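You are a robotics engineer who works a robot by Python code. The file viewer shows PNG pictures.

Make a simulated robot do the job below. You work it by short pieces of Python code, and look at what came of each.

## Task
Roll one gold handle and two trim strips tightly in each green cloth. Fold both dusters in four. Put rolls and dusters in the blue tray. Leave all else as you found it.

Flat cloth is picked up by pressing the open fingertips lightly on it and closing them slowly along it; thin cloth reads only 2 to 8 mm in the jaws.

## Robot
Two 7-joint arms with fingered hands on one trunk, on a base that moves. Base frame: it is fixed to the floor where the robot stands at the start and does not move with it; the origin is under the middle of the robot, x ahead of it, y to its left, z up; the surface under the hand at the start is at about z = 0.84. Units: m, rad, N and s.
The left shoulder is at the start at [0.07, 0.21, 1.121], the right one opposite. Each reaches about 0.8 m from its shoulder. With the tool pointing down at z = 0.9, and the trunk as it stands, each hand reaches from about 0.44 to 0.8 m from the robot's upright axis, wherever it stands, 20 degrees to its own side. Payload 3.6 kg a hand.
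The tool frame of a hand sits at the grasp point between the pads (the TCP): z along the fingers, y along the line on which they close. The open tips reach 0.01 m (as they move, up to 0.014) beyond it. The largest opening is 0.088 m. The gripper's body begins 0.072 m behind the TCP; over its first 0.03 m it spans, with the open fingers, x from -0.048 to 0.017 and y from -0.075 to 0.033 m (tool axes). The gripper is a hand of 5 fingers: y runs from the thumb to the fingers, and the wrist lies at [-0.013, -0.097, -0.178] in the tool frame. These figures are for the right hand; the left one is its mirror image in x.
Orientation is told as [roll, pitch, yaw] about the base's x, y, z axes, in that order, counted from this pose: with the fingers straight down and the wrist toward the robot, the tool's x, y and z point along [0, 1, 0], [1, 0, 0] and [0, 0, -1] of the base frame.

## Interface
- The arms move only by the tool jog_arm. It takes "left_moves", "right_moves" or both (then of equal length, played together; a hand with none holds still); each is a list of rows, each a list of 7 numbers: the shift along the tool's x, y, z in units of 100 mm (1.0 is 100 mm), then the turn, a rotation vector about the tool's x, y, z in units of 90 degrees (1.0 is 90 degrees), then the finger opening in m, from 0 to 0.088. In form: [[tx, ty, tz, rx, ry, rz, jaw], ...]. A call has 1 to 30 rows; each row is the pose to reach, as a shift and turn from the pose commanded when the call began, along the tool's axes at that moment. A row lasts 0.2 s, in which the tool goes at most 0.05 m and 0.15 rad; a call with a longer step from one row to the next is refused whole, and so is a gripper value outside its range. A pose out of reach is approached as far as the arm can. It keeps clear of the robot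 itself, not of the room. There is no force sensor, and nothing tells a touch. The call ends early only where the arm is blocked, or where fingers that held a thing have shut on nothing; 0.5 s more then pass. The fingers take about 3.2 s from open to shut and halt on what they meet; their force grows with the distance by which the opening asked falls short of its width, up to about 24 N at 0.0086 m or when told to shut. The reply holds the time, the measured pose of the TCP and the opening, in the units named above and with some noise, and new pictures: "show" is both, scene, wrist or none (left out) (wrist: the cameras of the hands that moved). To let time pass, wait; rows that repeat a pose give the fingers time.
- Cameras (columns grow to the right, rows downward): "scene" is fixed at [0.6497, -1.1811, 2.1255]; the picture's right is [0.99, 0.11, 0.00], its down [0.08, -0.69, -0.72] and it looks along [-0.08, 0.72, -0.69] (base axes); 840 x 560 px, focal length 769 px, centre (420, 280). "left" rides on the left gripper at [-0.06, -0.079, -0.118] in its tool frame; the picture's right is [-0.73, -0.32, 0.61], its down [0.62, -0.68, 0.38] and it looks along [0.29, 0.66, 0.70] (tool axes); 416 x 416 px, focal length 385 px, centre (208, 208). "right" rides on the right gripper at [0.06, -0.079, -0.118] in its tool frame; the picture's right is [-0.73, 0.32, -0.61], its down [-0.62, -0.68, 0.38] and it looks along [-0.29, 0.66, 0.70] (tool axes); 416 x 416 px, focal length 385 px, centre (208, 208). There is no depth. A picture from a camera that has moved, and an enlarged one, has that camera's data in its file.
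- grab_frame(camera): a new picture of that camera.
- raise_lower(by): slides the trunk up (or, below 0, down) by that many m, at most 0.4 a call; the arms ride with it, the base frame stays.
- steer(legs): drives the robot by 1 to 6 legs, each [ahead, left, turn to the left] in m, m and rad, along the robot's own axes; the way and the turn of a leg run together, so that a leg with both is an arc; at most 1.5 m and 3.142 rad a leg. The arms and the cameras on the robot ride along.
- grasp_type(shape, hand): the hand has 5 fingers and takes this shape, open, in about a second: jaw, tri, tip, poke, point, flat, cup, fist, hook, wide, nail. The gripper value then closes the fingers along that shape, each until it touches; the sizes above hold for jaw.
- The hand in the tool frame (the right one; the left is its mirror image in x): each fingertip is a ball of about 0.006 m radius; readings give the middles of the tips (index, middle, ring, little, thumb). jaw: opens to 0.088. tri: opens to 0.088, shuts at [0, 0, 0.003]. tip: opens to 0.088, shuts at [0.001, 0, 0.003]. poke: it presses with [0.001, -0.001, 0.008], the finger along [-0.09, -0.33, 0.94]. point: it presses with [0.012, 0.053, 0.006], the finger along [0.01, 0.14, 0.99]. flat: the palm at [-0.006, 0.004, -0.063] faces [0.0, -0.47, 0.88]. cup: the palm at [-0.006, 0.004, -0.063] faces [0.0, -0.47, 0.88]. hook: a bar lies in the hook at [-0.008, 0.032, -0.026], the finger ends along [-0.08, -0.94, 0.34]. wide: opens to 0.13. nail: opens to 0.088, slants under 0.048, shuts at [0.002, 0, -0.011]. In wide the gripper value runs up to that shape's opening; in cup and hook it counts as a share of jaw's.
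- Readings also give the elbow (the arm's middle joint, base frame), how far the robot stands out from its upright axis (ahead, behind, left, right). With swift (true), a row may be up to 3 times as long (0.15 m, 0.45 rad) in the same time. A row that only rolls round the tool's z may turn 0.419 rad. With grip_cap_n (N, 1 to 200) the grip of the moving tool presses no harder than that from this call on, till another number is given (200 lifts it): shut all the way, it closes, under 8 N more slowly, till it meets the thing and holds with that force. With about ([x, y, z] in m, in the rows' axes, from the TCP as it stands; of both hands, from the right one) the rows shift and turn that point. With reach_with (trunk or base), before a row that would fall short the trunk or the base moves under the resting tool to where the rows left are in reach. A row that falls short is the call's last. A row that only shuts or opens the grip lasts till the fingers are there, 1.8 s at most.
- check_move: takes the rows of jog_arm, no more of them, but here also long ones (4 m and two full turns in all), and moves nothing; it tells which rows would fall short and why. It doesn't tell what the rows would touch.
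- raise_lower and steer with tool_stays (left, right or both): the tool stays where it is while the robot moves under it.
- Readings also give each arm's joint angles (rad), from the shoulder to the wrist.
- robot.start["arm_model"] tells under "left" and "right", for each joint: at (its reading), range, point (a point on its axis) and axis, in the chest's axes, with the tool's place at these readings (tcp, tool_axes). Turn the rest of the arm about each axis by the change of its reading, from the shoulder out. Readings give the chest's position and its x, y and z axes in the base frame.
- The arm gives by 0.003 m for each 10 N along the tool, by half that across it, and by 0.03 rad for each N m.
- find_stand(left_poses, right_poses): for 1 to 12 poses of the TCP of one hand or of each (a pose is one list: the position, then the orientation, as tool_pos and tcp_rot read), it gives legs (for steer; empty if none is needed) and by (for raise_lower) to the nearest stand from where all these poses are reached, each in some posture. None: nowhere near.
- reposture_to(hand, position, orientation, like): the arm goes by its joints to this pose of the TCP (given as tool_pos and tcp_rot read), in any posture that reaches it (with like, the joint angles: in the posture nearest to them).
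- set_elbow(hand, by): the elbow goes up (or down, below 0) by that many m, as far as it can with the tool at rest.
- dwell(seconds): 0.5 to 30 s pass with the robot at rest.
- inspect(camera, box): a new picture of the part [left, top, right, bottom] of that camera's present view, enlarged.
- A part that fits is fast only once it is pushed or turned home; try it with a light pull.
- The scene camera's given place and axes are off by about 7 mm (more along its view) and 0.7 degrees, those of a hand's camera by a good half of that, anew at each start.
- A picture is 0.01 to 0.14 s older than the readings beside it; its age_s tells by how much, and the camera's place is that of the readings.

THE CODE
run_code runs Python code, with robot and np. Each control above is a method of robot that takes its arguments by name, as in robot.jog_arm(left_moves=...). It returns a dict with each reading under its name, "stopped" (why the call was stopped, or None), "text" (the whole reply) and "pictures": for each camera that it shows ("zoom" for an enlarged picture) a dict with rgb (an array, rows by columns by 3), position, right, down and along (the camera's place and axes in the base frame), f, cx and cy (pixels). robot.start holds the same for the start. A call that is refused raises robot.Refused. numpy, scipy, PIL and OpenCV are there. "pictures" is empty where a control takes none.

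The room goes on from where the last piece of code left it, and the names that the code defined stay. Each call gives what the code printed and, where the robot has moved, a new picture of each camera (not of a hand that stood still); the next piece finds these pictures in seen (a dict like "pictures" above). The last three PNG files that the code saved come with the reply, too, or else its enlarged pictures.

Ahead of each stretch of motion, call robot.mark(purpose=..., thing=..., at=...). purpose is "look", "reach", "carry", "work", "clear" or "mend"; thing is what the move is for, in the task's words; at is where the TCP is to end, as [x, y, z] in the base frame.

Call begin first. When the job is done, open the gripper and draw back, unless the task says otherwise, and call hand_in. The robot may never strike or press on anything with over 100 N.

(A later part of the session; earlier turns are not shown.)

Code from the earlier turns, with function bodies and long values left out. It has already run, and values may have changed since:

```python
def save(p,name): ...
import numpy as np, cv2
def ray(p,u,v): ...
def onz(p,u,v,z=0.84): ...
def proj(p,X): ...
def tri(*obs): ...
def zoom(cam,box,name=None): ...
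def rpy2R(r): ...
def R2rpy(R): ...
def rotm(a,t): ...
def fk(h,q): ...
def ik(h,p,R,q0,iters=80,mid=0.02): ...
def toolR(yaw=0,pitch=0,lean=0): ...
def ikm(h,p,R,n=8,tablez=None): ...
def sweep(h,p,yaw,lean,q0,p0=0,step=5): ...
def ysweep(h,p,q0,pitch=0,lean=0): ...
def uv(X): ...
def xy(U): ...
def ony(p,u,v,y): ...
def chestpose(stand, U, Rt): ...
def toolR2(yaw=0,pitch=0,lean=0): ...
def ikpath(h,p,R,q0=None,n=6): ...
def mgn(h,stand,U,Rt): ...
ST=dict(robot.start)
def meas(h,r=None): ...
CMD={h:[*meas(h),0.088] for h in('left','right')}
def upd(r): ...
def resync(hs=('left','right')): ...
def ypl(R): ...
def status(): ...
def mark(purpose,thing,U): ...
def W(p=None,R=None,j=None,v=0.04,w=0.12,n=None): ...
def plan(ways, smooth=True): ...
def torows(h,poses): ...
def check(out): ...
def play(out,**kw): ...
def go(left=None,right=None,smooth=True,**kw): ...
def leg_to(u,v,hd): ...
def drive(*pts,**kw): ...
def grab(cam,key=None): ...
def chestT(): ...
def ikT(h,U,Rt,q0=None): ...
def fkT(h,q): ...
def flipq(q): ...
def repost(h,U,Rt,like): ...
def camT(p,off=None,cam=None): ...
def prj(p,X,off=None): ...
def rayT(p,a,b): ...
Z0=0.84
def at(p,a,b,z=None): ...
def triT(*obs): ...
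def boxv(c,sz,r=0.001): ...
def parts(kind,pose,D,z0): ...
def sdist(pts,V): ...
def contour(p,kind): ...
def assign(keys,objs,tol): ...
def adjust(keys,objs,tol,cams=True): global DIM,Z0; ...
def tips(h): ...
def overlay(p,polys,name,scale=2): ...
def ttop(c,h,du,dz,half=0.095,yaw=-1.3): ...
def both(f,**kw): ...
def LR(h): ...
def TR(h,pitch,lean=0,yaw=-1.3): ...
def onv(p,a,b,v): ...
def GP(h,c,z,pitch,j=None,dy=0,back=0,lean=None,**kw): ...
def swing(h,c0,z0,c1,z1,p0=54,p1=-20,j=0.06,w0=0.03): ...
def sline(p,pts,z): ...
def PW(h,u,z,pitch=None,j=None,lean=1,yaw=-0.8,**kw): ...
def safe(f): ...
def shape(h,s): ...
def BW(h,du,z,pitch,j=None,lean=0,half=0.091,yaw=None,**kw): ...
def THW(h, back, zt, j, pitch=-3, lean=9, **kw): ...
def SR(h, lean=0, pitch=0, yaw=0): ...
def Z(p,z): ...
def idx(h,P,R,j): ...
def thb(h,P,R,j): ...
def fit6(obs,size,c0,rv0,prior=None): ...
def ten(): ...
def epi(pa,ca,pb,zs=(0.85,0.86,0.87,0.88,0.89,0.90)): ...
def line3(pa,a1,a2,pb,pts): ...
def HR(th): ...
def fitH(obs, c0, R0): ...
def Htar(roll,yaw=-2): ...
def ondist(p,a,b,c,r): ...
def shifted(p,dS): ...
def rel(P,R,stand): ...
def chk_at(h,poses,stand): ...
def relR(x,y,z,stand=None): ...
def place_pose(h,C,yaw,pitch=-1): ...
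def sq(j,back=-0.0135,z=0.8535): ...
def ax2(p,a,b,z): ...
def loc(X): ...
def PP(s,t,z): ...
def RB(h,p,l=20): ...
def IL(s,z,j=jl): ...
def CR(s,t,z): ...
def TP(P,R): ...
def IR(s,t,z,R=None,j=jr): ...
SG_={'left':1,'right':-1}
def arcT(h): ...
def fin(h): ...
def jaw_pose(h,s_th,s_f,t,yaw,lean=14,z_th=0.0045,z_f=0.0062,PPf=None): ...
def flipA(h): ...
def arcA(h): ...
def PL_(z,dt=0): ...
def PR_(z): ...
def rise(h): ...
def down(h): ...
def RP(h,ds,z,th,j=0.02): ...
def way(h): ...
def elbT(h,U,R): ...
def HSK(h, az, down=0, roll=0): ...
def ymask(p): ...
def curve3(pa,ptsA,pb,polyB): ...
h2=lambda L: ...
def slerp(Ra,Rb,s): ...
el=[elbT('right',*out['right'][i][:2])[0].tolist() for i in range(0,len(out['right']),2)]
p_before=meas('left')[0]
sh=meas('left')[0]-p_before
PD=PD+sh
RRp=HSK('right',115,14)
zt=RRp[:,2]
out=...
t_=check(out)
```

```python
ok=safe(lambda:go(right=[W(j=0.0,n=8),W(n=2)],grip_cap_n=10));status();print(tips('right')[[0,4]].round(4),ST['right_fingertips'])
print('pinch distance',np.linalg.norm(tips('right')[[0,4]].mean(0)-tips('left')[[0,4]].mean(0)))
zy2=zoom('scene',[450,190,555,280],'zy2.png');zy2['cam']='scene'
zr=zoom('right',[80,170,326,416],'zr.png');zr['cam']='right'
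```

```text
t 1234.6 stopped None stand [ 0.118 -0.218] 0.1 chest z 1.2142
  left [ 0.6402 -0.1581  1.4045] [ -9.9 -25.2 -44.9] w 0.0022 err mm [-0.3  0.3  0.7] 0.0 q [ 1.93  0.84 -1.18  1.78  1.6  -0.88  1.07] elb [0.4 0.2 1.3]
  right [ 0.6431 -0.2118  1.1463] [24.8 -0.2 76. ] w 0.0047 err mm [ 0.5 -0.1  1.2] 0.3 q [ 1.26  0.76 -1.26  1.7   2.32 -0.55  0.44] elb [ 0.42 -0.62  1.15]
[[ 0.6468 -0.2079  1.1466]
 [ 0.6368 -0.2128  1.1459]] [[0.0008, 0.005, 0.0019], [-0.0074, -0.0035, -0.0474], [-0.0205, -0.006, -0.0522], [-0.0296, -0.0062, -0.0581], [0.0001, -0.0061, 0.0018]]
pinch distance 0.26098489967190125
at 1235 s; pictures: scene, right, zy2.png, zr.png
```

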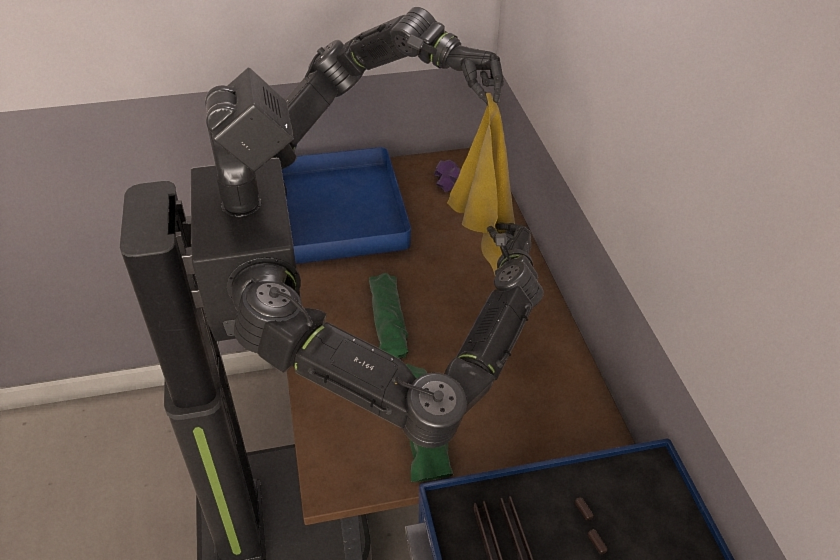

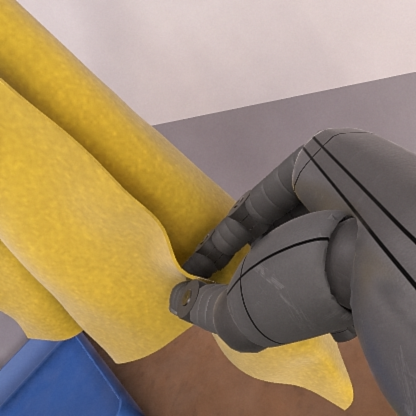

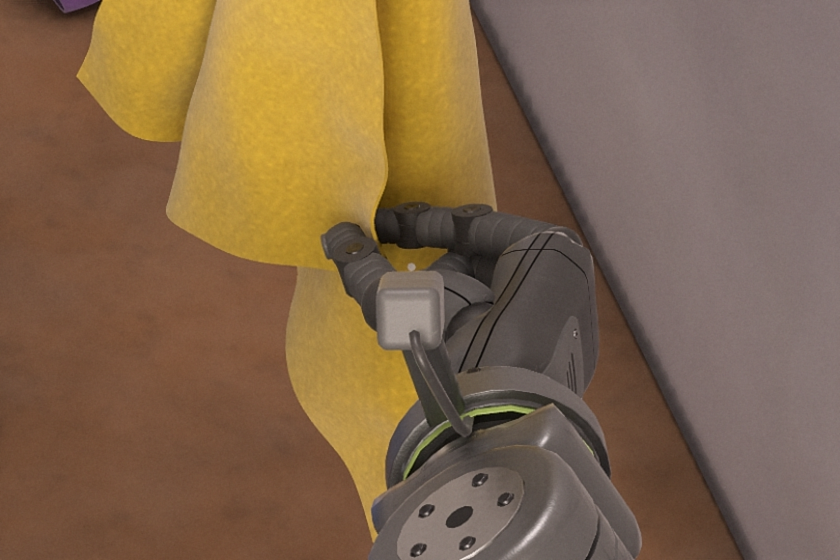

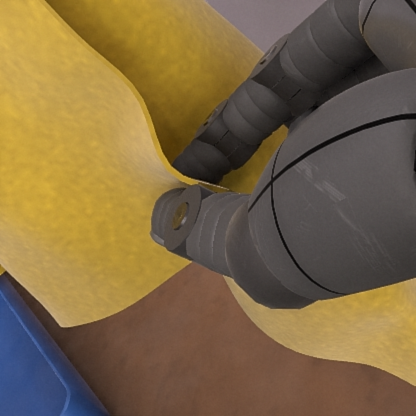

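```python
CMD['right'][2]=0.0
PL0=CMD['left'][0].copy();PR0=CMD['right'][0].copy();R0l=CMD['left'][1].copy();R0r=CMD['right'][1].copy()
RLf=TR('left',-15,42,0);RRf=TR('right',-15,8,0)
m0=(PL0+PR0)/2;m1=np.array([0.585,-0.25,1.26]);a0=np.arctan2(PL0[1]-PR0[1],PL0[2]-PR0[2]);L0=np.linalg.norm(PL0-PR0);print(np.degrees(a0),L0)
wl=[];wr=[]
for s in np.linspace(0,1,7)[1:]:
    a=a0+(np.pi/2-a0)*s;Ls=L0-0.006*s-0.02*np.sin(np.pi*s);m=m0+(m1-m0)*s;dv_=np.array([0,np.sin(a),np.cos(a)])*Ls/2
    wl.append(W(m+dv_,slerp(R0l,RLf,s),v=0.022));wr.append(W(m-dv_,slerp(R0r,RRf,s),v=0.022,w=0.09))
out=plan({'left':wl,'right':wr});t_=check(out);print(t_[:300],len(out['left']))
mark('work','yellow duster',wr[-1]['p'])
if t_.startswith('every row'):
    ok=safe(lambda:play(out));status();print(ST['left_fingertips'],ST['right_fingertips'])
    print('pinch distance',np.linalg.norm(tips('right')[[0,4]].mean(0)-tips('left')[[0,4]].mean(0)))
    zy2=zoom('scene',[400,130,600,350],'zy2.png');zy2['cam']='scene'
```

```text
11.630164068608028 0.26410477088649936
every row is in reach
left fingertips at the last pose, as now bent (base frame): [[0.597, 0.069, 1.261], [0.57, 0.104, 1.29], [0.565, 0.117, 1.285], [0.562, 0.127, 1.282], [0.586, 0.068, 1.256]]
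right fingertips at the last pose, as now bent (base frame): [[0.678, -0.171, 1.261], [0.664, -0.191, 1. 18
t 1241.5 stopped None stand [ 0.118 -0.218] 0.1 chest z 1.2136
  left [ 0.5849 -0.1206  1.2609] [  0.  -15.1 -41.8] w 0.0022 err mm [-0.1  0.3  0.9] 0.2 q [ 1.81  1.13 -1.29  2.28  1.3  -0.94  1.52] elb [0.34 0.26 1.26]
  right [ 0.5841 -0.3788  1.2617] [ -0.2 -15.    7.9] w 0.0043 err mm [-0.9  0.2  1.7] 0.3 q [ 2.36  1.01 -1.73  2.22  1.39 -1.3   1.31] elb [ 0.32 -0.68  1.34]
[[-0.0025, 0.0035, 0.0032], [0.0078, -0.0012, -0.049], [0.021, -0.0039, -0.0553], [0.0315, -0.0054, -0.0592], [0.0007, -0.0076, 0.0023]] [[0.0008, 0.005, 0.0019], [-0.0076, -0.002, -0.0491], [-0.0215, -0.0042, -0.0559], [-0.0308, -0.0051, -0.0597], [0.0006, -0.0045, 0.0023]]
pinch distance 0.254689451049776
at 1242 s; pictures: scene, right, left, zy2.png
```

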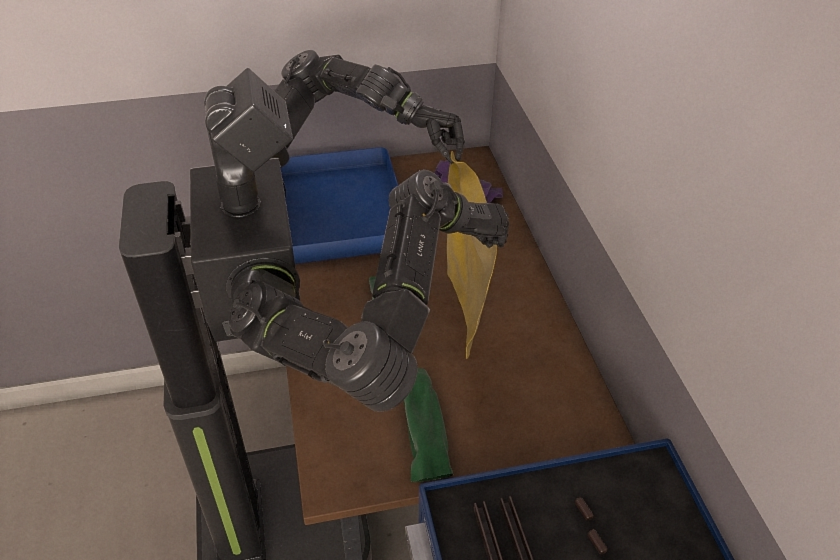

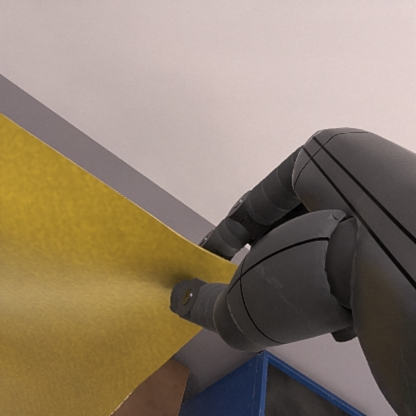

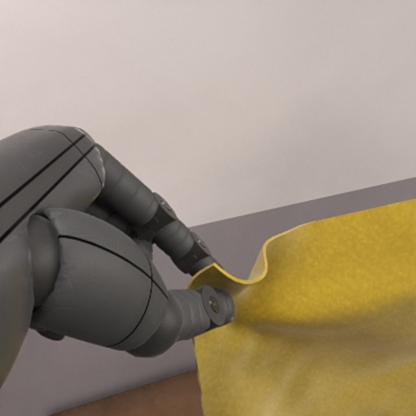

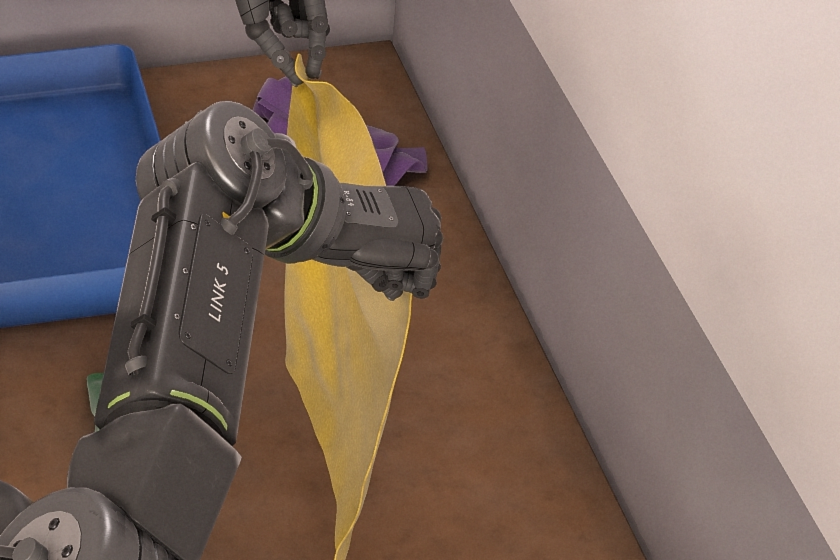

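```python
mark('work','yellow duster',(0.755,-0.379,Z0+0.155))
r=upd(robot.raise_lower(by=-0.09));resync();CMD['left'][2]=CMD['right'][2]=0.0
VY={'left':-0.25+0.1295,'right':-0.25-0.1295}
def lay(h):
    ln={'left':[40,38,34,30,28],'right':[8,8,8,8,8]}[h];pt=[-14,-12,-8,-5,-5]
    return [W((u_,VY[h],Z0+h_),TR(h,p_,l_,0),v=0.016) for (u_,h_),p_,l_ in zip([(0.585,0.298),(0.61,0.275),(0.665,0.228),(0.725,0.178),(0.752,0.157)],pt,ln)]
out=plan({h:lay(h) for h in VY});t_=check(out);print(t_[:300],len(out['left']))
if t_.startswith('every row'):
    ok=safe(lambda:play(out));status()
    zy2=zoom('scene',[420,230,600,400],'zy2.png');zy2['cam']='scene'
```

```text
every row is in reach
left fingertips at the last pose, as now bent (base frame): [[0.756, 0.121, 0.994], [0.737, 0.15, 1.034], [0.73, 0.163, 1.033], [0.726, 0.173, 1.032], [0.744, 0.121, 0.992]]
right fingertips at the last pose, as now bent (base frame): [[0.838, -0.118, 0.994], [0.832, -0.136, 1. 19
t 1247.8 stopped None stand [ 0.118 -0.218] 0.1 chest z 1.1226
  left [ 0.7516 -0.1214  0.9947] [ -0.1  -5.  -28.1] w 0.0022 err mm [-0.4 -0.9 -1.2] 0.1 q [ 1.56  0.76 -1.51  1.64  1.19 -0.83  1.17] elb [0.43 0.18 1.12]
  right [ 0.7522 -0.3798  0.9956] [ 0.2 -5.   8.2] w 0.0043 err mm [ 0.2 -0.3 -0.3] 0.3 q [ 1.93  0.73 -1.96  1.64  1.25 -0.88  1.13] elb [ 0.42 -0.61  1.2 ]
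at 1248 s; pictures: scene, right, left, zy2.png
```

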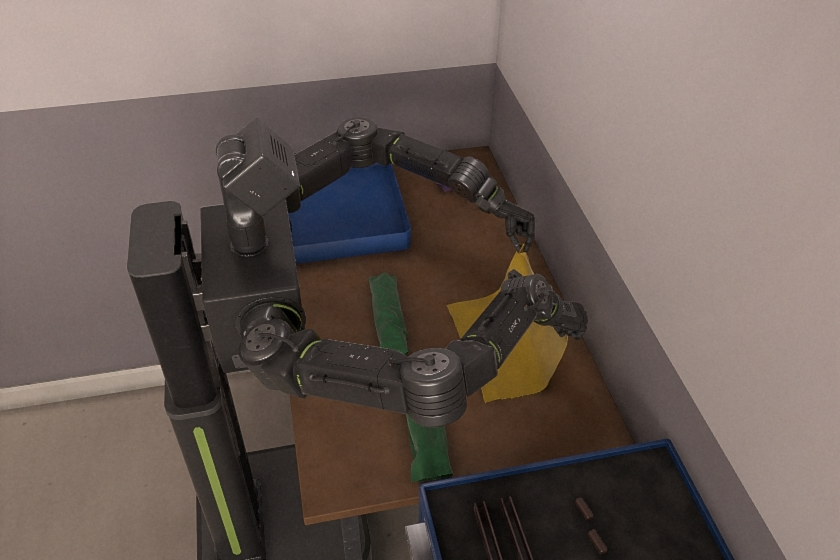

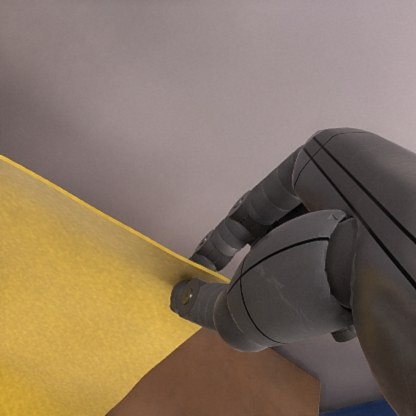

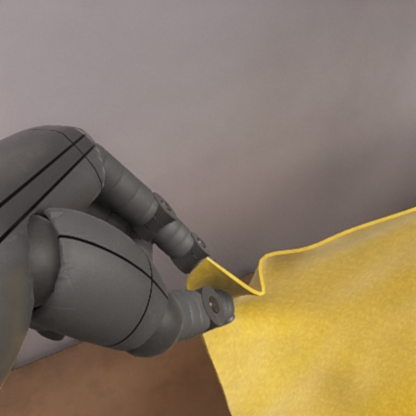

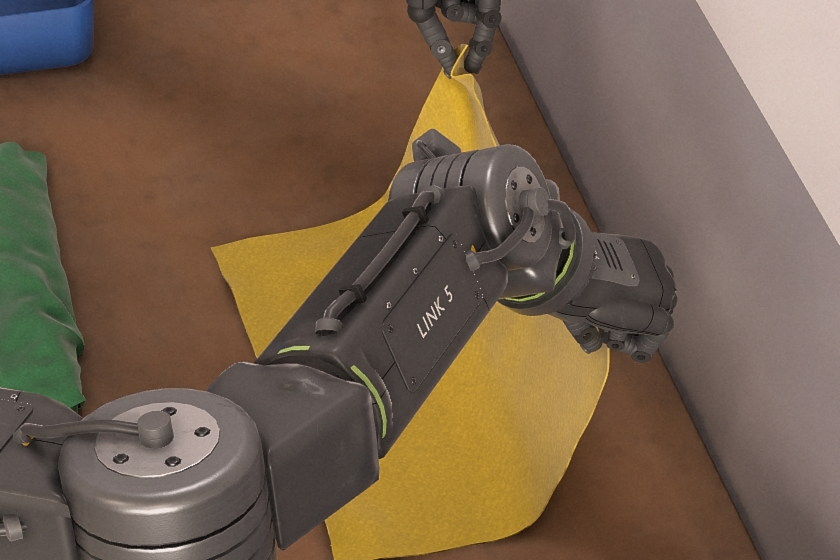

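```python
za=zoom('scene',[435,285,495,325],'za.png');za['cam']='scene'
zb=zoom('scene',[470,370,560,420],'zb.png');zb['cam']='scene'
print(at(zy2,211,247,0.842).round(4),at(zy2,350,215,0.842).round(4))
```

```text
[ 0.5817 -0.1122  0.842 ] [ 0.6878 -0.1025  0.842 ]
at 1249 s; pictures: za.png, zb.png
```

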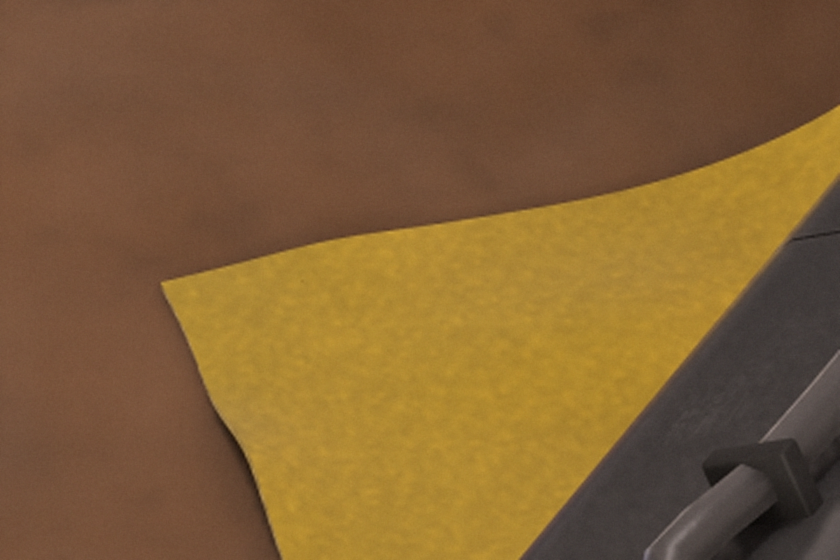

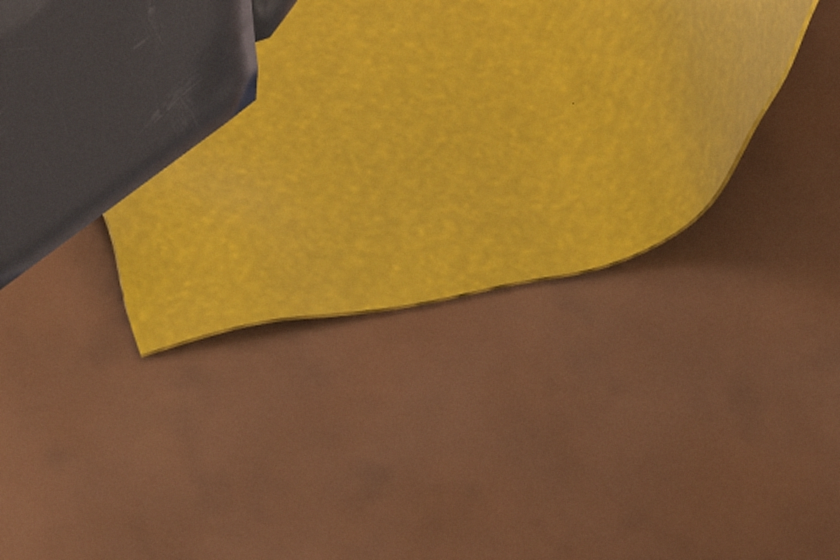

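```python
CL=at(za,162,284,0.842);CR=at(zb,142,354,0.842);print(CL.round(4),CR.round(4),np.linalg.norm(CL-CR),at(zb,580,270,0.842).round(4),at(za,560,205,0.842).round(4))
YC={'left':CL,'right':CR}
vm=(CL[1]+CR[1])/2
VE={'left':vm+0.1295+0.002,'right':vm-0.1295+0.002}
def fold(h):
    u0=YC[h][0];ws=[]
    pts=[(0.125,0.150),(0.08,0.128),(0.045,0.09),(0.028,0.055),(0.024,0.030)]
    ln={'left':[28,26,24,22,20],'right':[8,9,10,12,12]}[h];pt=[-10,-17,-24,-28,-28]
    for k,((du,h_),p_,l_) in enumerate(zip(pts,pt,ln)):
        s=min(1,(k+1)/3);ws.append(W((u0+du,VY[h]*(1-s)+VE[h]*s,Z0+h_),TR(h,p_,l_,0),v=0.014))
    return ws
out=plan({h:fold(h) for h in VY});t_=check(out);print(t_[:300],len(out['left']))
for h in VY:
    p,R,_=out[h][-1];m=1 if h=='right' else -1
    print(h,p.round(3),'body low',min((p+R@[m*x,y,z_])[2] for x in(-0.048,0.017) for y in(-0.075,0.033) for z_ in(-0.072,-0.102)).round(3),'wrist',(p+R@[-0.013*m,-0.097,-0.178]).round(3),'cam',(p+R@[0.06*m,-0.079,-0.118]).round(3))
mark('work','yellow duster',out['right'][-1][0])
if t_.startswith('every row'):
    ok=safe(lambda:play(out));status()
    zy2=zoom('scene',[410,260,590,420],'zy2.png');zy2['cam']='scene'
```

```text
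[ 0.5815 -0.1131  0.842 ] [ 0.5915 -0.4059  0.842 ] 0.29298261468924564 [ 0.6947 -0.4047  0.842 ] [ 0.6518 -0.1095  0.842 ]
every row is in reach
left fingertips at the last pose, as now bent (base frame): [[0.62, 0.068, 0.868], [0.586, 0.085, 0.905], [0.58, 0.098, 0.906], [0.575, 0.108, 0.905], [0.609, 0.068, 0.863]]
right fingertips at the last pose, as now bent (base frame): [[0.711, -0.169, 0.87], [0.69, -0.195, 0.90 17
left [ 0.606 -0.128  0.869] body low 0.879 wrist [ 0.443 -0.055  0.967] cam [ 0.474 -0.144  0.948]
right [ 0.616 -0.387  0.869] body low 0.887 wrist [ 0.449 -0.437  0.975] cam [ 0.486 -0.353  0.945]
t 1252.5 stopped None stand [ 0.118 -0.218] 0.1 chest z 1.1233
  left [ 0.6047 -0.1298  0.8683] [ -0.1 -27.7 -20.3] w 0.0022 err mm [-0.8 -1.7 -0.6] 0.5 q [ 1.06  0.94 -1.62  2.29 -0.16 -1.07  1.86] elb [0.37 0.22 1.02]
  right [ 0.6159 -0.388   0.8691] [  0.1 -28.2  12.2] w 0.0043 err mm [ 0.4 -0.9  0.2] 0.3 q [ 1.48  1.08 -2.05  2.3  -0.16 -1.03  1.98] elb [ 0.35 -0.69  1.09]
at 1252 s; pictures: scene, right, left, zy2.png
```

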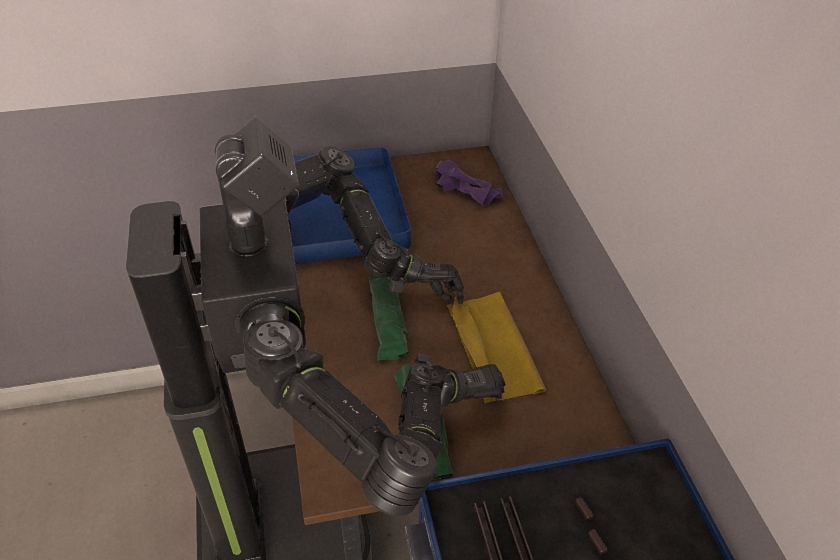

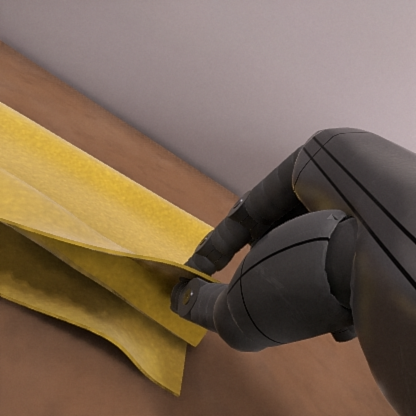

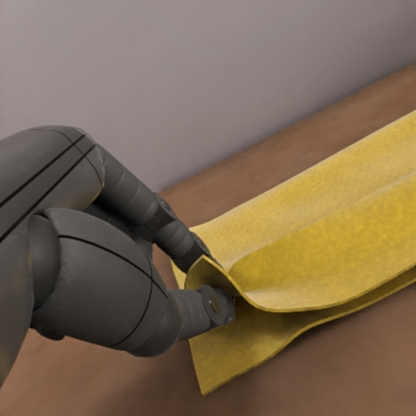

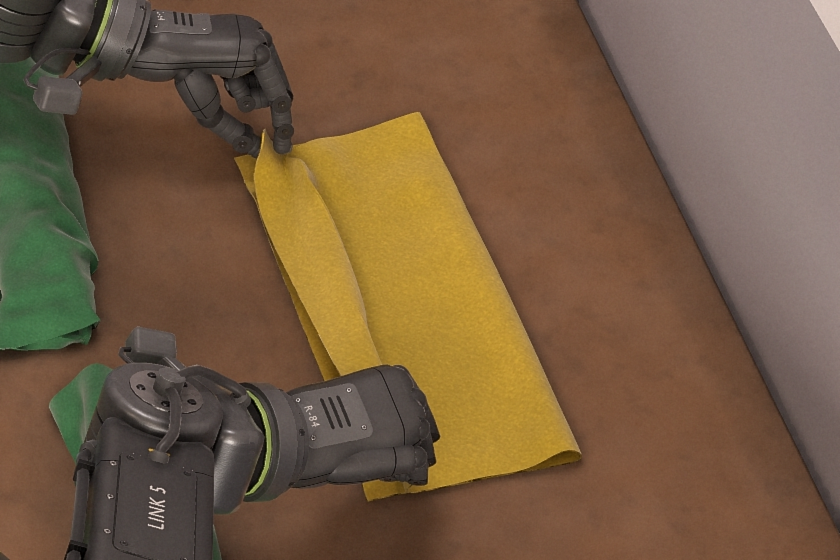

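```python
print('crease',at(zy2,420,113,0.85).round(4),at(zy2,581,458,0.847).round(4),at(zy2,500,285,0.85).round(4))
print('corners',at(zy2,234,158,0.842).round(4),at(zy2,367,500,0.842).round(4))
print('Z ridge',at(zy2,350,255,0.858).round(4))
pl=grab('left');pr=grab('right')
zl=zoom('left',[150,190,376,416],'zl.png');zr=zoom('right',[40,200,256,416],'zr.png');zl['cam']='left';zr['cam']='right'
print(tips('left')[[0,4]].round(4),tips('right')[[0,4]].round(4))
```

```text
crease [ 0.7139 -0.1061  0.85  ] [ 0.724  -0.4069  0.847 ] [ 0.7185 -0.2664  0.85  ]
corners [ 0.5823 -0.1128  0.842 ] [ 0.5908 -0.4056  0.842 ]
Z ridge [ 0.6297 -0.2278  0.858 ]
[[ 0.6088 -0.1332  0.868 ]
 [ 0.5991 -0.1299  0.8626]] [[ 0.6211 -0.3868  0.87  ]
 [ 0.613  -0.3869  0.8651]]
at 1255 s; pictures: zl.png, zr.png
```

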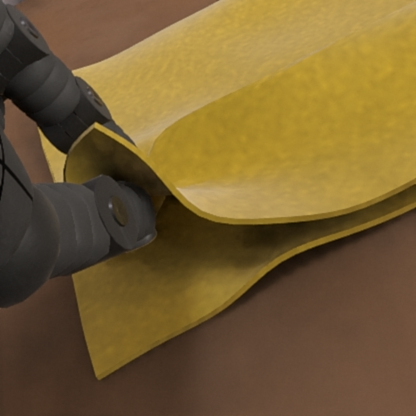

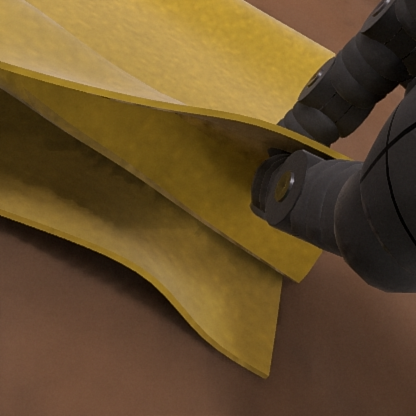

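```python
def fold2(h):
    u0=YC[h][0];ws=[]
    pts=[(0.032,0.065),(0.07,0.115),(0.125,0.137),(0.168,0.130),(0.165,0.125),(0.135,0.129),(0.095,0.122),(0.055,0.096),(0.03,0.06),(0.021,0.03)]
    pt=[-26,-20,-10,-4,-4,-10,-17,-24,-28,-28]
    for (du,h_),p_ in zip(pts,pt):
        ws.append(W((u0+du,VE[h]+(0.001 if h=='left' else 0),Z0+h_),TR(h,p_,{'left':20+(p_+28)/4,'right':12}[h],0),v=0.018))
    return ws
out=plan({h:fold2(h) for h in VY});t_=check(out);print(t_[:60],len(out['left']))
mark('mend','yellow duster',out['right'][-1][0])
if t_.startswith('every row'):
    ok=safe(lambda:play(out));status()
    zy2=zoom('scene',[410,260,590,420],'zy2.png');zy2['cam']='scene'
```

```text
every row is in reach
left fingertips at the last pose, as n 27
t 1263.0 stopped None stand [ 0.118 -0.218] 0.1 chest z 1.1237
  left [ 0.6022 -0.1285  0.8688] [ -0.2 -27.7 -20.1] w 0.0022 err mm [-0.3 -1.5 -0.1] 0.4 q [ 1.08  0.95 -1.64  2.3  -0.17 -1.08  1.86] elb [0.37 0.22 1.03]
  right [ 0.6126 -0.3878  0.8686] [  0.1 -27.9  11.9] w 0.0043 err mm [ 0.1 -0.8 -0.3] 0.1 q [ 1.5   1.07 -2.08  2.31 -0.16 -1.04  2.  ] elb [ 0.36 -0.69  1.1 ]
at 1263 s; pictures: scene, right, zy2.png
```

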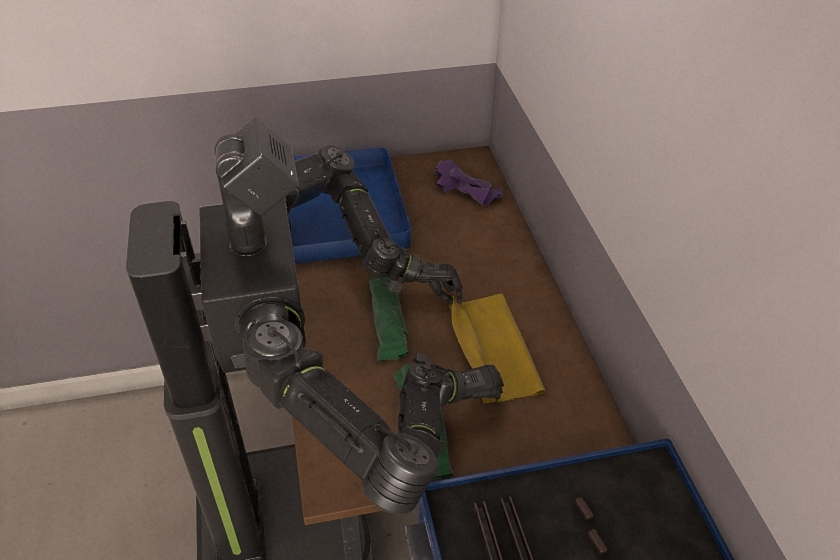

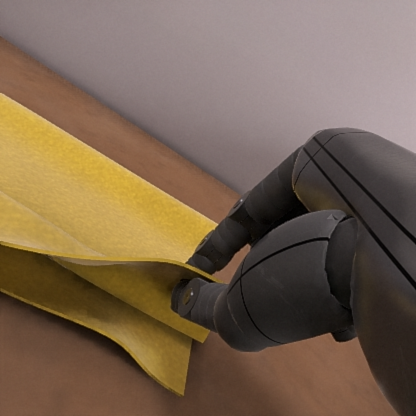

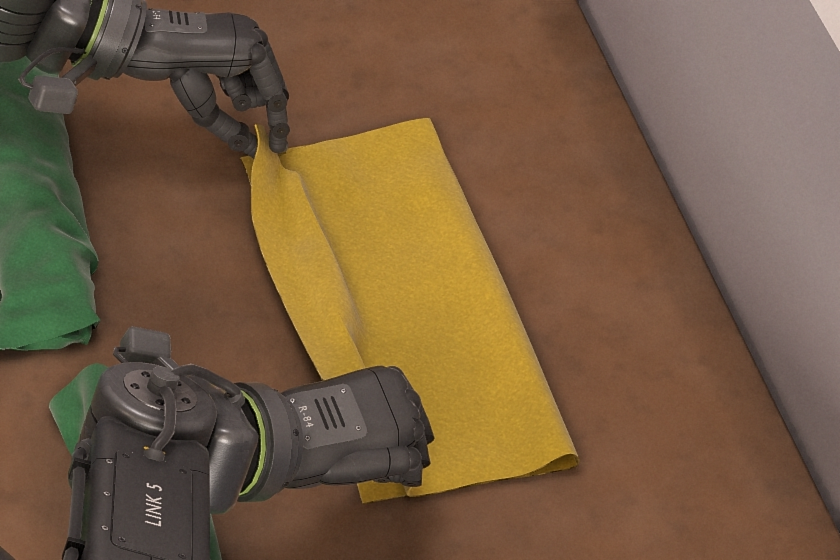

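```python
YC={'left':at(zy2,241,157,0.842),'right':at(zy2,362,503,0.842)};print(YC)
def fold3(h):
    u0=YC[h][0];ws=[]
    pts=[(0.04,0.06),(0.085,0.11),(0.135,0.137),(0.168,0.128),(0.145,0.126),(0.10,0.105),(0.06,0.072),(0.033,0.047),(0.019,0.028)]
    pt=[-26,-18,-10,-5,-10,-18,-25,-28,-28]
    for (du,h_),p_ in zip(pts,pt):
        ws.append(W((u0+du,VE[h]+(0.001 if h=='left' else 0),Z0+h_),TR(h,p_,{'left':20+(p_+28)/4,'right':12}[h],0),v=0.016))
    return ws
out=plan({h:fold3(h) for h in VY});t_=check(out);print(t_[:60],len(out['left']))
mark('mend','yellow duster',out['right'][-1][0])
if t_.startswith('every row'):
    ok=safe(lambda:play(out));status()
    zy2=zoom('scene',[410,260,590,420],'zy2.png');zy2['cam']='scene'
    pl=grab('left');save(pl,'l.png')
```

```text
{'left': array([ 0.5871, -0.1129,  0.842 ]), 'right': array([ 0.5873, -0.4071,  0.842 ])}
every row is in reach
left fingertips at the last pose, as n 30
t 1270.0 stopped None stand [ 0.118 -0.218] 0.1 chest z 1.1233
  left [ 0.6054 -0.1289  0.8666] [  0.  -27.9 -20.2] w 0.0022 err mm [-0.7 -1.8 -0.3] 0.2 q [ 1.08  0.94 -1.65  2.28 -0.17 -1.07  1.87] elb [0.37 0.22 1.03]
  right [ 0.6061 -0.3874  0.8668] [ -0.2 -28.1  12.1] w 0.0043 err mm [-0.2 -0.4 -0.1] 0.2 q [ 1.47  1.08 -2.07  2.33 -0.18 -1.06  1.99] elb [ 0.35 -0.69  1.09]
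at 1270 s; pictures: scene, right, left, zy2.png, l.png
```

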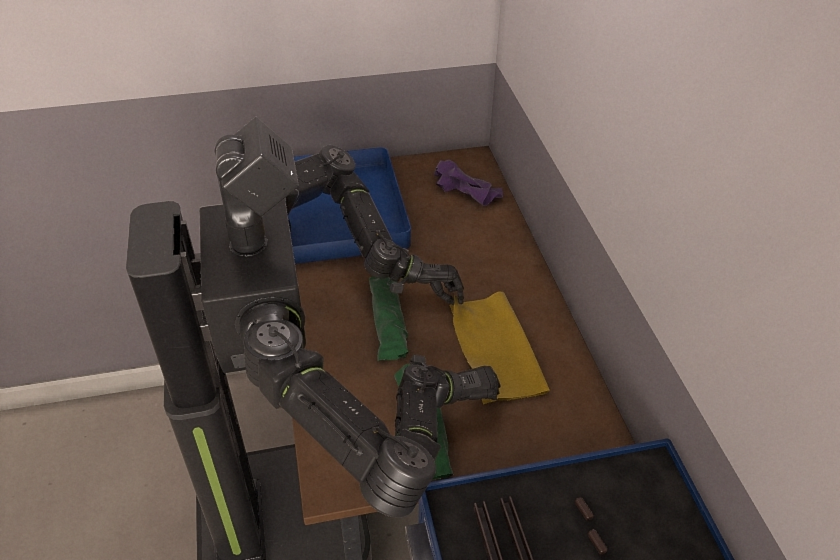

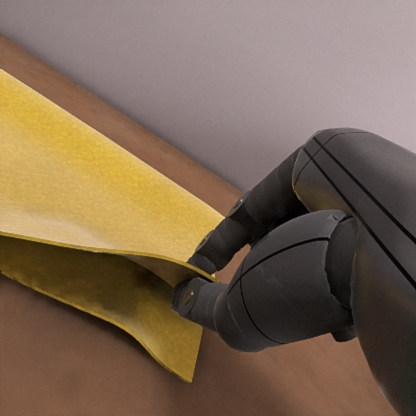

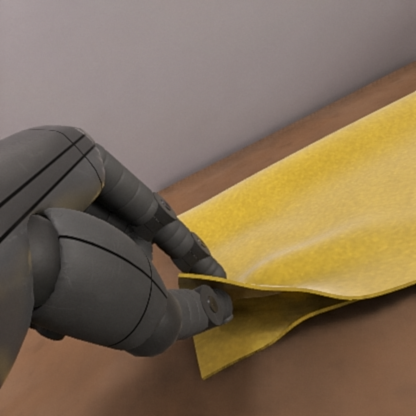

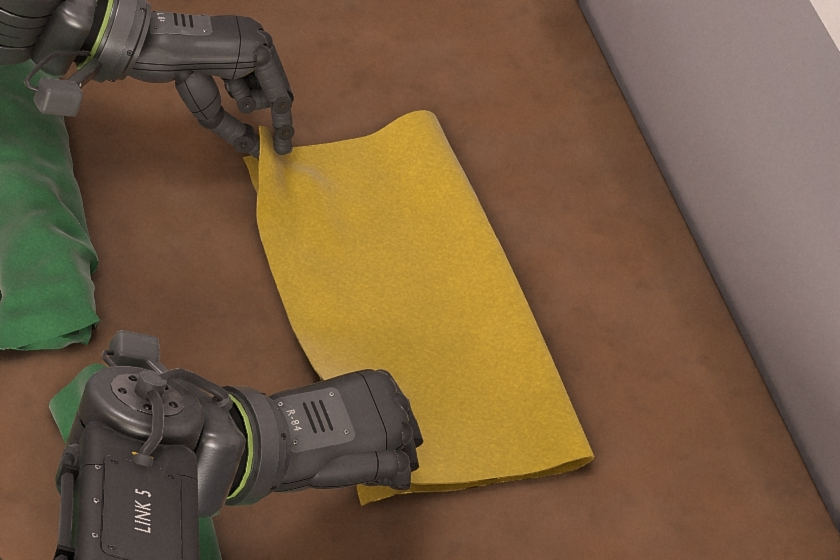

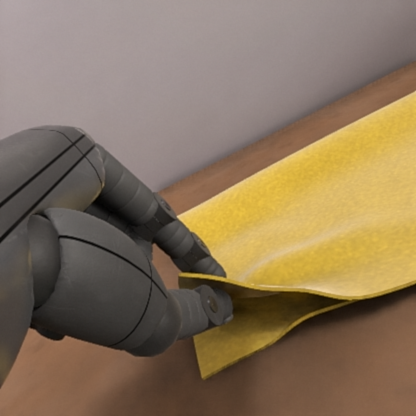

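```python
def rel_(h):
    p,R,_=CMD[h];y=R[:,1]
    return [W(p+[-0.004,0,0],None,0.012,n=2),W(p+[-0.010,0,0.002],None,0.024,n=2),W(p+[-0.04,0,0.012],None,0.026,v=0.01),W(p+[-0.05,0.01*SG_[h],0.06],TR(h,-20,14,0),0.036,v=0.025)]
out=plan({h:rel_(h) for h in VY});t_=check(out);print(t_[:60],len(out['left']))
mark('clear','yellow duster',out['right'][-1][0])
if t_.startswith('every row'):
    ok=safe(lambda:play(out));status()
    zy2=zoom('scene',[410,260,590,420],'zy2.png');zy2['cam']='scene'
```

```text
left hand would fall short: row 11 (row 11: joint 4 at its e 11
at 1272 s; pictures: scene
```

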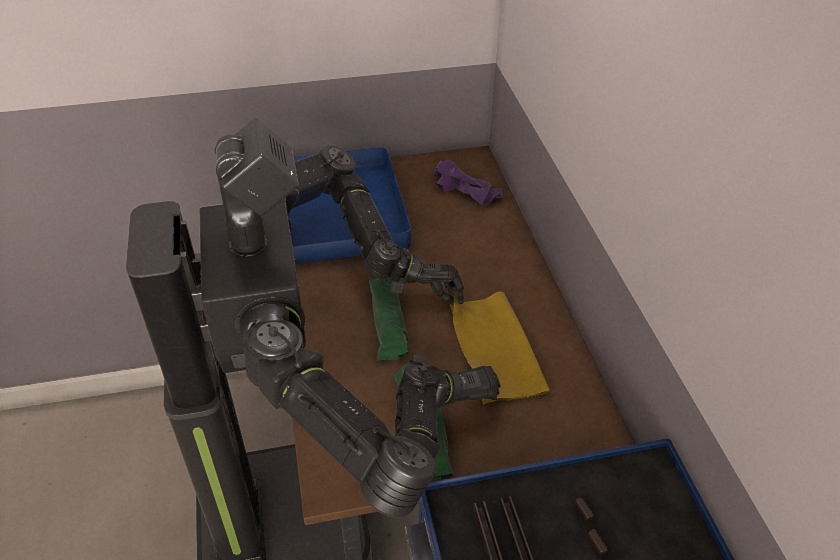

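```python
def rel_(h):
    p,R,_=CMD[h];y=R[:,1]
    last=W(p+[-0.03,0.03,0.075],TR(h,-14,16,0),0.036,v=0.025) if h=='left' else W(p+[-0.035,0.0,0.075],TR(h,-14,10,10),0.036,v=0.025)
    return [W(p+[-0.004,0,0],None,0.012,n=2),W(p+[-0.010,0,0.002],None,0.024,n=2),W(p+[-0.036,0,0.013],TR(h,-25,{'left':20,'right':12}[h],0),0.026,v=0.01),last]
out=plan({h:rel_(h) for h in VY});t_=check(out);print(t_[:60],len(out['left']))
mark('clear','yellow duster',out['right'][-1][0])
if t_.startswith('every row'):
    ok=safe(lambda:play(out));status()
    zy2=zoom('scene',[410,260,590,420],'zy2.png');zy2['cam']='scene'
```

```text
every row is in reach
left fingertips at the last pose, as n 10
t 1274.2 stopped None stand [ 0.118 -0.218] 0.1 chest z 1.1233
  left [ 0.5756 -0.0983  0.9409] [  0.1 -13.9 -16.4] w 0.0341 err mm [-0.4 -1.3 -1. ] 0.4 q [ 1.38  1.07 -1.54  2.46  0.52 -1.19  1.64] elb [0.36 0.24 1.09]
  right [ 0.5718 -0.3879  0.9417] [ 10.  -14.2  10.1] w 0.0357 err mm [ 0.5 -0.8 -0.2] 0.2 q [ 1.87  1.23 -2.05  2.45  0.6  -0.89  1.48] elb [ 0.31 -0.71  1.15]
at 1274 s; pictures: scene, right, left, zy2.png
```

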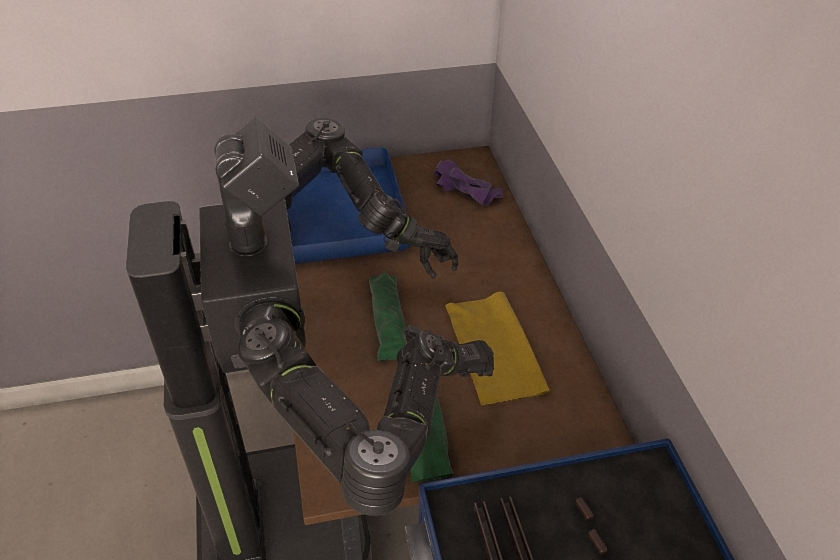

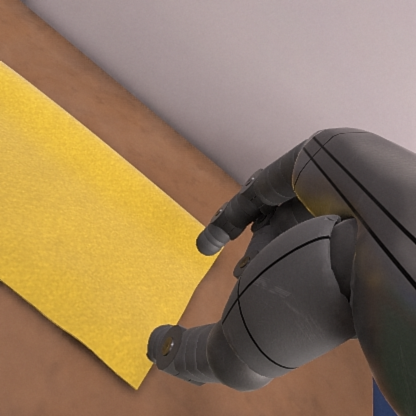

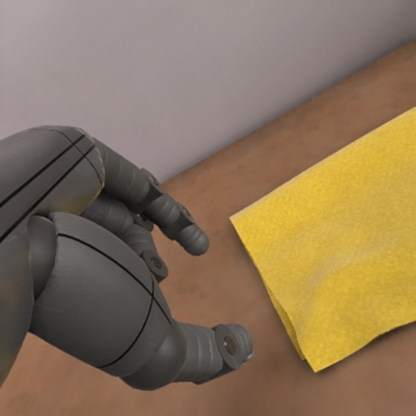

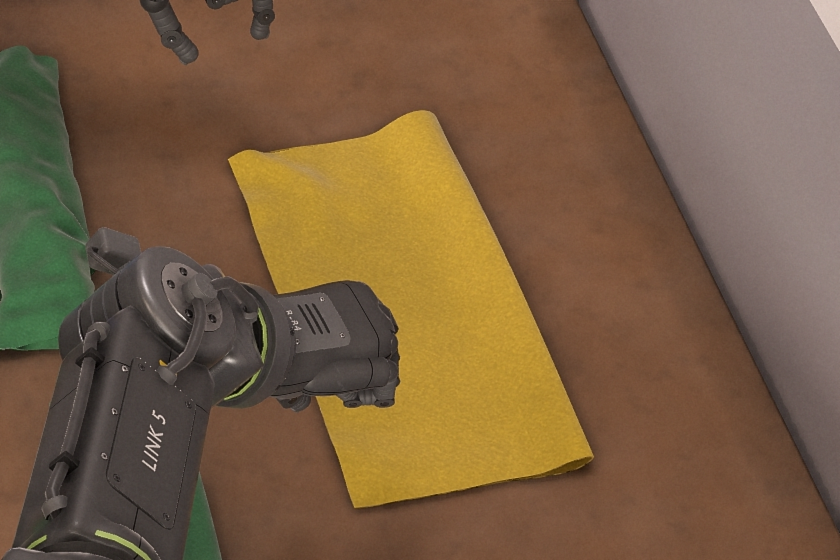

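```python
pl=grab('left');pr=grab('right')
print('NL',triT((zy2,228,158),(pl,315,372)),'FL',triT((zy2,428,111),(pl,229,218)))
print('NR',triT((zy2,355,507),(pr,136,389)),'FR',at(zy2,594,459,0.845).round(4))
print('left edge',[at(pl,*c,0.842).round(4).tolist() for c in [(248,255),(262,280),(280,318),(301,359)]],at(zy2,340,141,0.844).round(4))
print('right edge',[at(zy2,*c,0.842).round(4).tolist() for c in [(420,497),(480,487),(540,477)]])
```

```text
NL (array([ 0.5776, -0.1148,  0.8451]), [0.0001, 0.0001]) FL (array([ 0.7182, -0.1096,  0.8547]), [0.0002, 0.0002])
NR (array([ 0.5827, -0.4078,  0.8402]), [0.0002, 0.0002]) FR [ 0.7322 -0.4078  0.845 ]
left edge [[0.6832, -0.1094, 0.842], [0.6545, -0.1107, 0.842], [0.6199, -0.1104, 0.842], [0.5895, -0.111, 0.842]] [ 0.6555 -0.1145  0.844 ]
right edge [[0.6223, -0.4103, 0.842], [0.6596, -0.4109, 0.842], [0.6971, -0.4116, 0.842]]
at 1274 s; pictures: none, as the robot has not moved
```

```python
Rq=SR('right',0,5,0);TH_=np.array([0.655,-0.154,0.8492])
Pq=thb('right',TH_,Rq,0.042);print(Pq,Pq+Rq@[0,0.027,0.003])
out=plan({'left':[W((0.60,0.0,0.97),TR('left',-12,12,0)),W((0.63,0.10,0.98),TR('left',-10,6,0)),W(),W(),W()],
 'right':[W((0.61,-0.29,0.94),TR('right',-6,5,45)),W(Pq+[-0.008,-0.04,0.06],SR('right',0,3,-8),0.042),W(Pq+[0,0,0.018],Rq,v=0.025),W(Pq,v=0.006),W(n=1)]})
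t_=check(out);print(t_[:200],len(out['left']))
mark('reach','yellow duster',Pq)
if t_.startswith('every row'):
    ok=safe(lambda:play(out));status();print(tips('right')[[0,4]].round(4))
    zr=zoom('right',[90,170,330,410],'zr.png');zr['cam']='right'
```

```text
[ 0.655  -0.1268  0.8498] [ 0.655  -0.1002  0.8445]
every row is in reach
left fingertips at the last pose, as now bent (base frame): [[0.589, 0.301, 0.98], [0.553, 0.301, 1.015], [0.545, 0.314, 1.021], [0.541, 0.324, 1.026], [0.544, 0.286, 0.971]]
rig 19
t 1279.0 stopped None stand [ 0.118 -0.218] 0.1 chest z 1.1233
  left [0.6303 0.0988 0.9781] [ -0.1 -10.1  -6.2] w 0.0344 err mm [ 0.3 -1.2 -1.9] 0.2 q [ 1.5   1.44 -1.45  2.12  1.07 -0.94  0.87] elb [0.26 0.29 1.12]
  right [ 0.6554 -0.1261  0.8521] [90.   4.8 -0.1] w 0.0409 err mm [0.4 0.8 2.3] 0.2 q [ 1.54  0.12 -1.82  1.16  2.   -0.86 -0.7 ] elb [ 0.5  -0.44  1.11]
[[ 0.656  -0.1002  0.8469]
 [ 0.6551 -0.1538  0.851 ]]
at 1279 s; pictures: scene, right, left, zr.png
```

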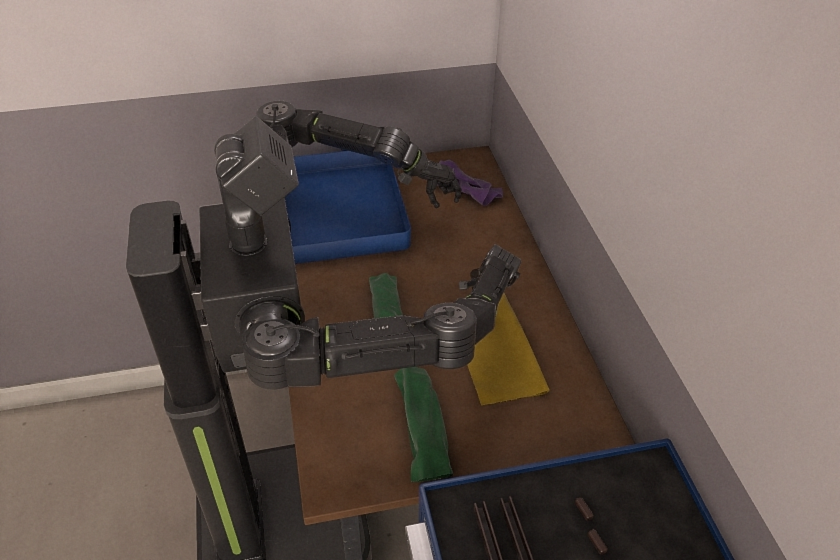

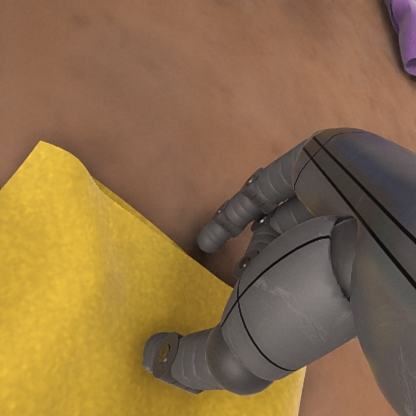

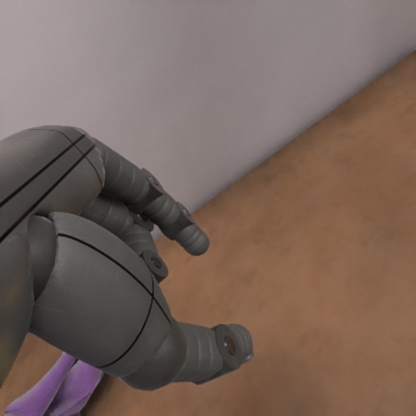

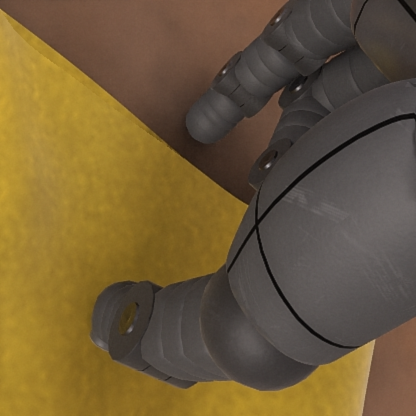

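```python
def Rj(j): return SR('right',0,min(12,np.degrees(np.arcsin(0.0068/(j+0.012)))),0)
js=[0.042]+list(np.linspace(0.042,0,12)[1:])
ws=[W(thb('right',(0.655,-0.154,0.8497-(0.0008 if j<0.018 else 0)),Rj(j),j),Rj(j),j,n=1) for j in js]+[W(n=2)]
out=plan({'right':ws},False);t_=check(out);print(t_[:60])
if t_.startswith('every row'):
    ok=safe(lambda:play(out,grip_cap_n=11));status();print(tips('right')[[0,4]].round(4),ST['right_fingertips'])
    zr=zoom('right',[90,170,330,410],'zr.png');zr['cam']='right'
```

```text
every row is in reach
right fingertips at the last pose, as 
t 1282.1 stopped None stand [ 0.118 -0.218] 0.1 chest z 1.1233
  left [0.6303 0.099  0.9782] [ -0.1 -10.1  -6.2] w 0.0344 err mm [ 0.3 -1.  -1.8] 0.2 q [ 1.5   1.44 -1.45  2.12  1.07 -0.94  0.87] elb [0.26 0.29 1.12]
  right [ 0.6555 -0.1471  0.8506] [90.  11.9 -0.1] w 0.0099 err mm [0.5 0.4 0. ] 0.1 q [ 1.6   0.1  -1.89  1.16  2.   -0.92 -0.66] elb [ 0.5  -0.43  1.12]
[[ 0.6548 -0.1417  0.8478]
 [ 0.6549 -0.1525  0.8512]] [[0.0007, 0.0059, 0.0016], [-0.0075, -0.0017, -0.0502], [-0.0207, -0.0044, -0.0548], [-0.0311, -0.0037, -0.0599], [0.0006, -0.0054, 0.0005]]
at 1282 s; pictures: scene, right, zr.png
```

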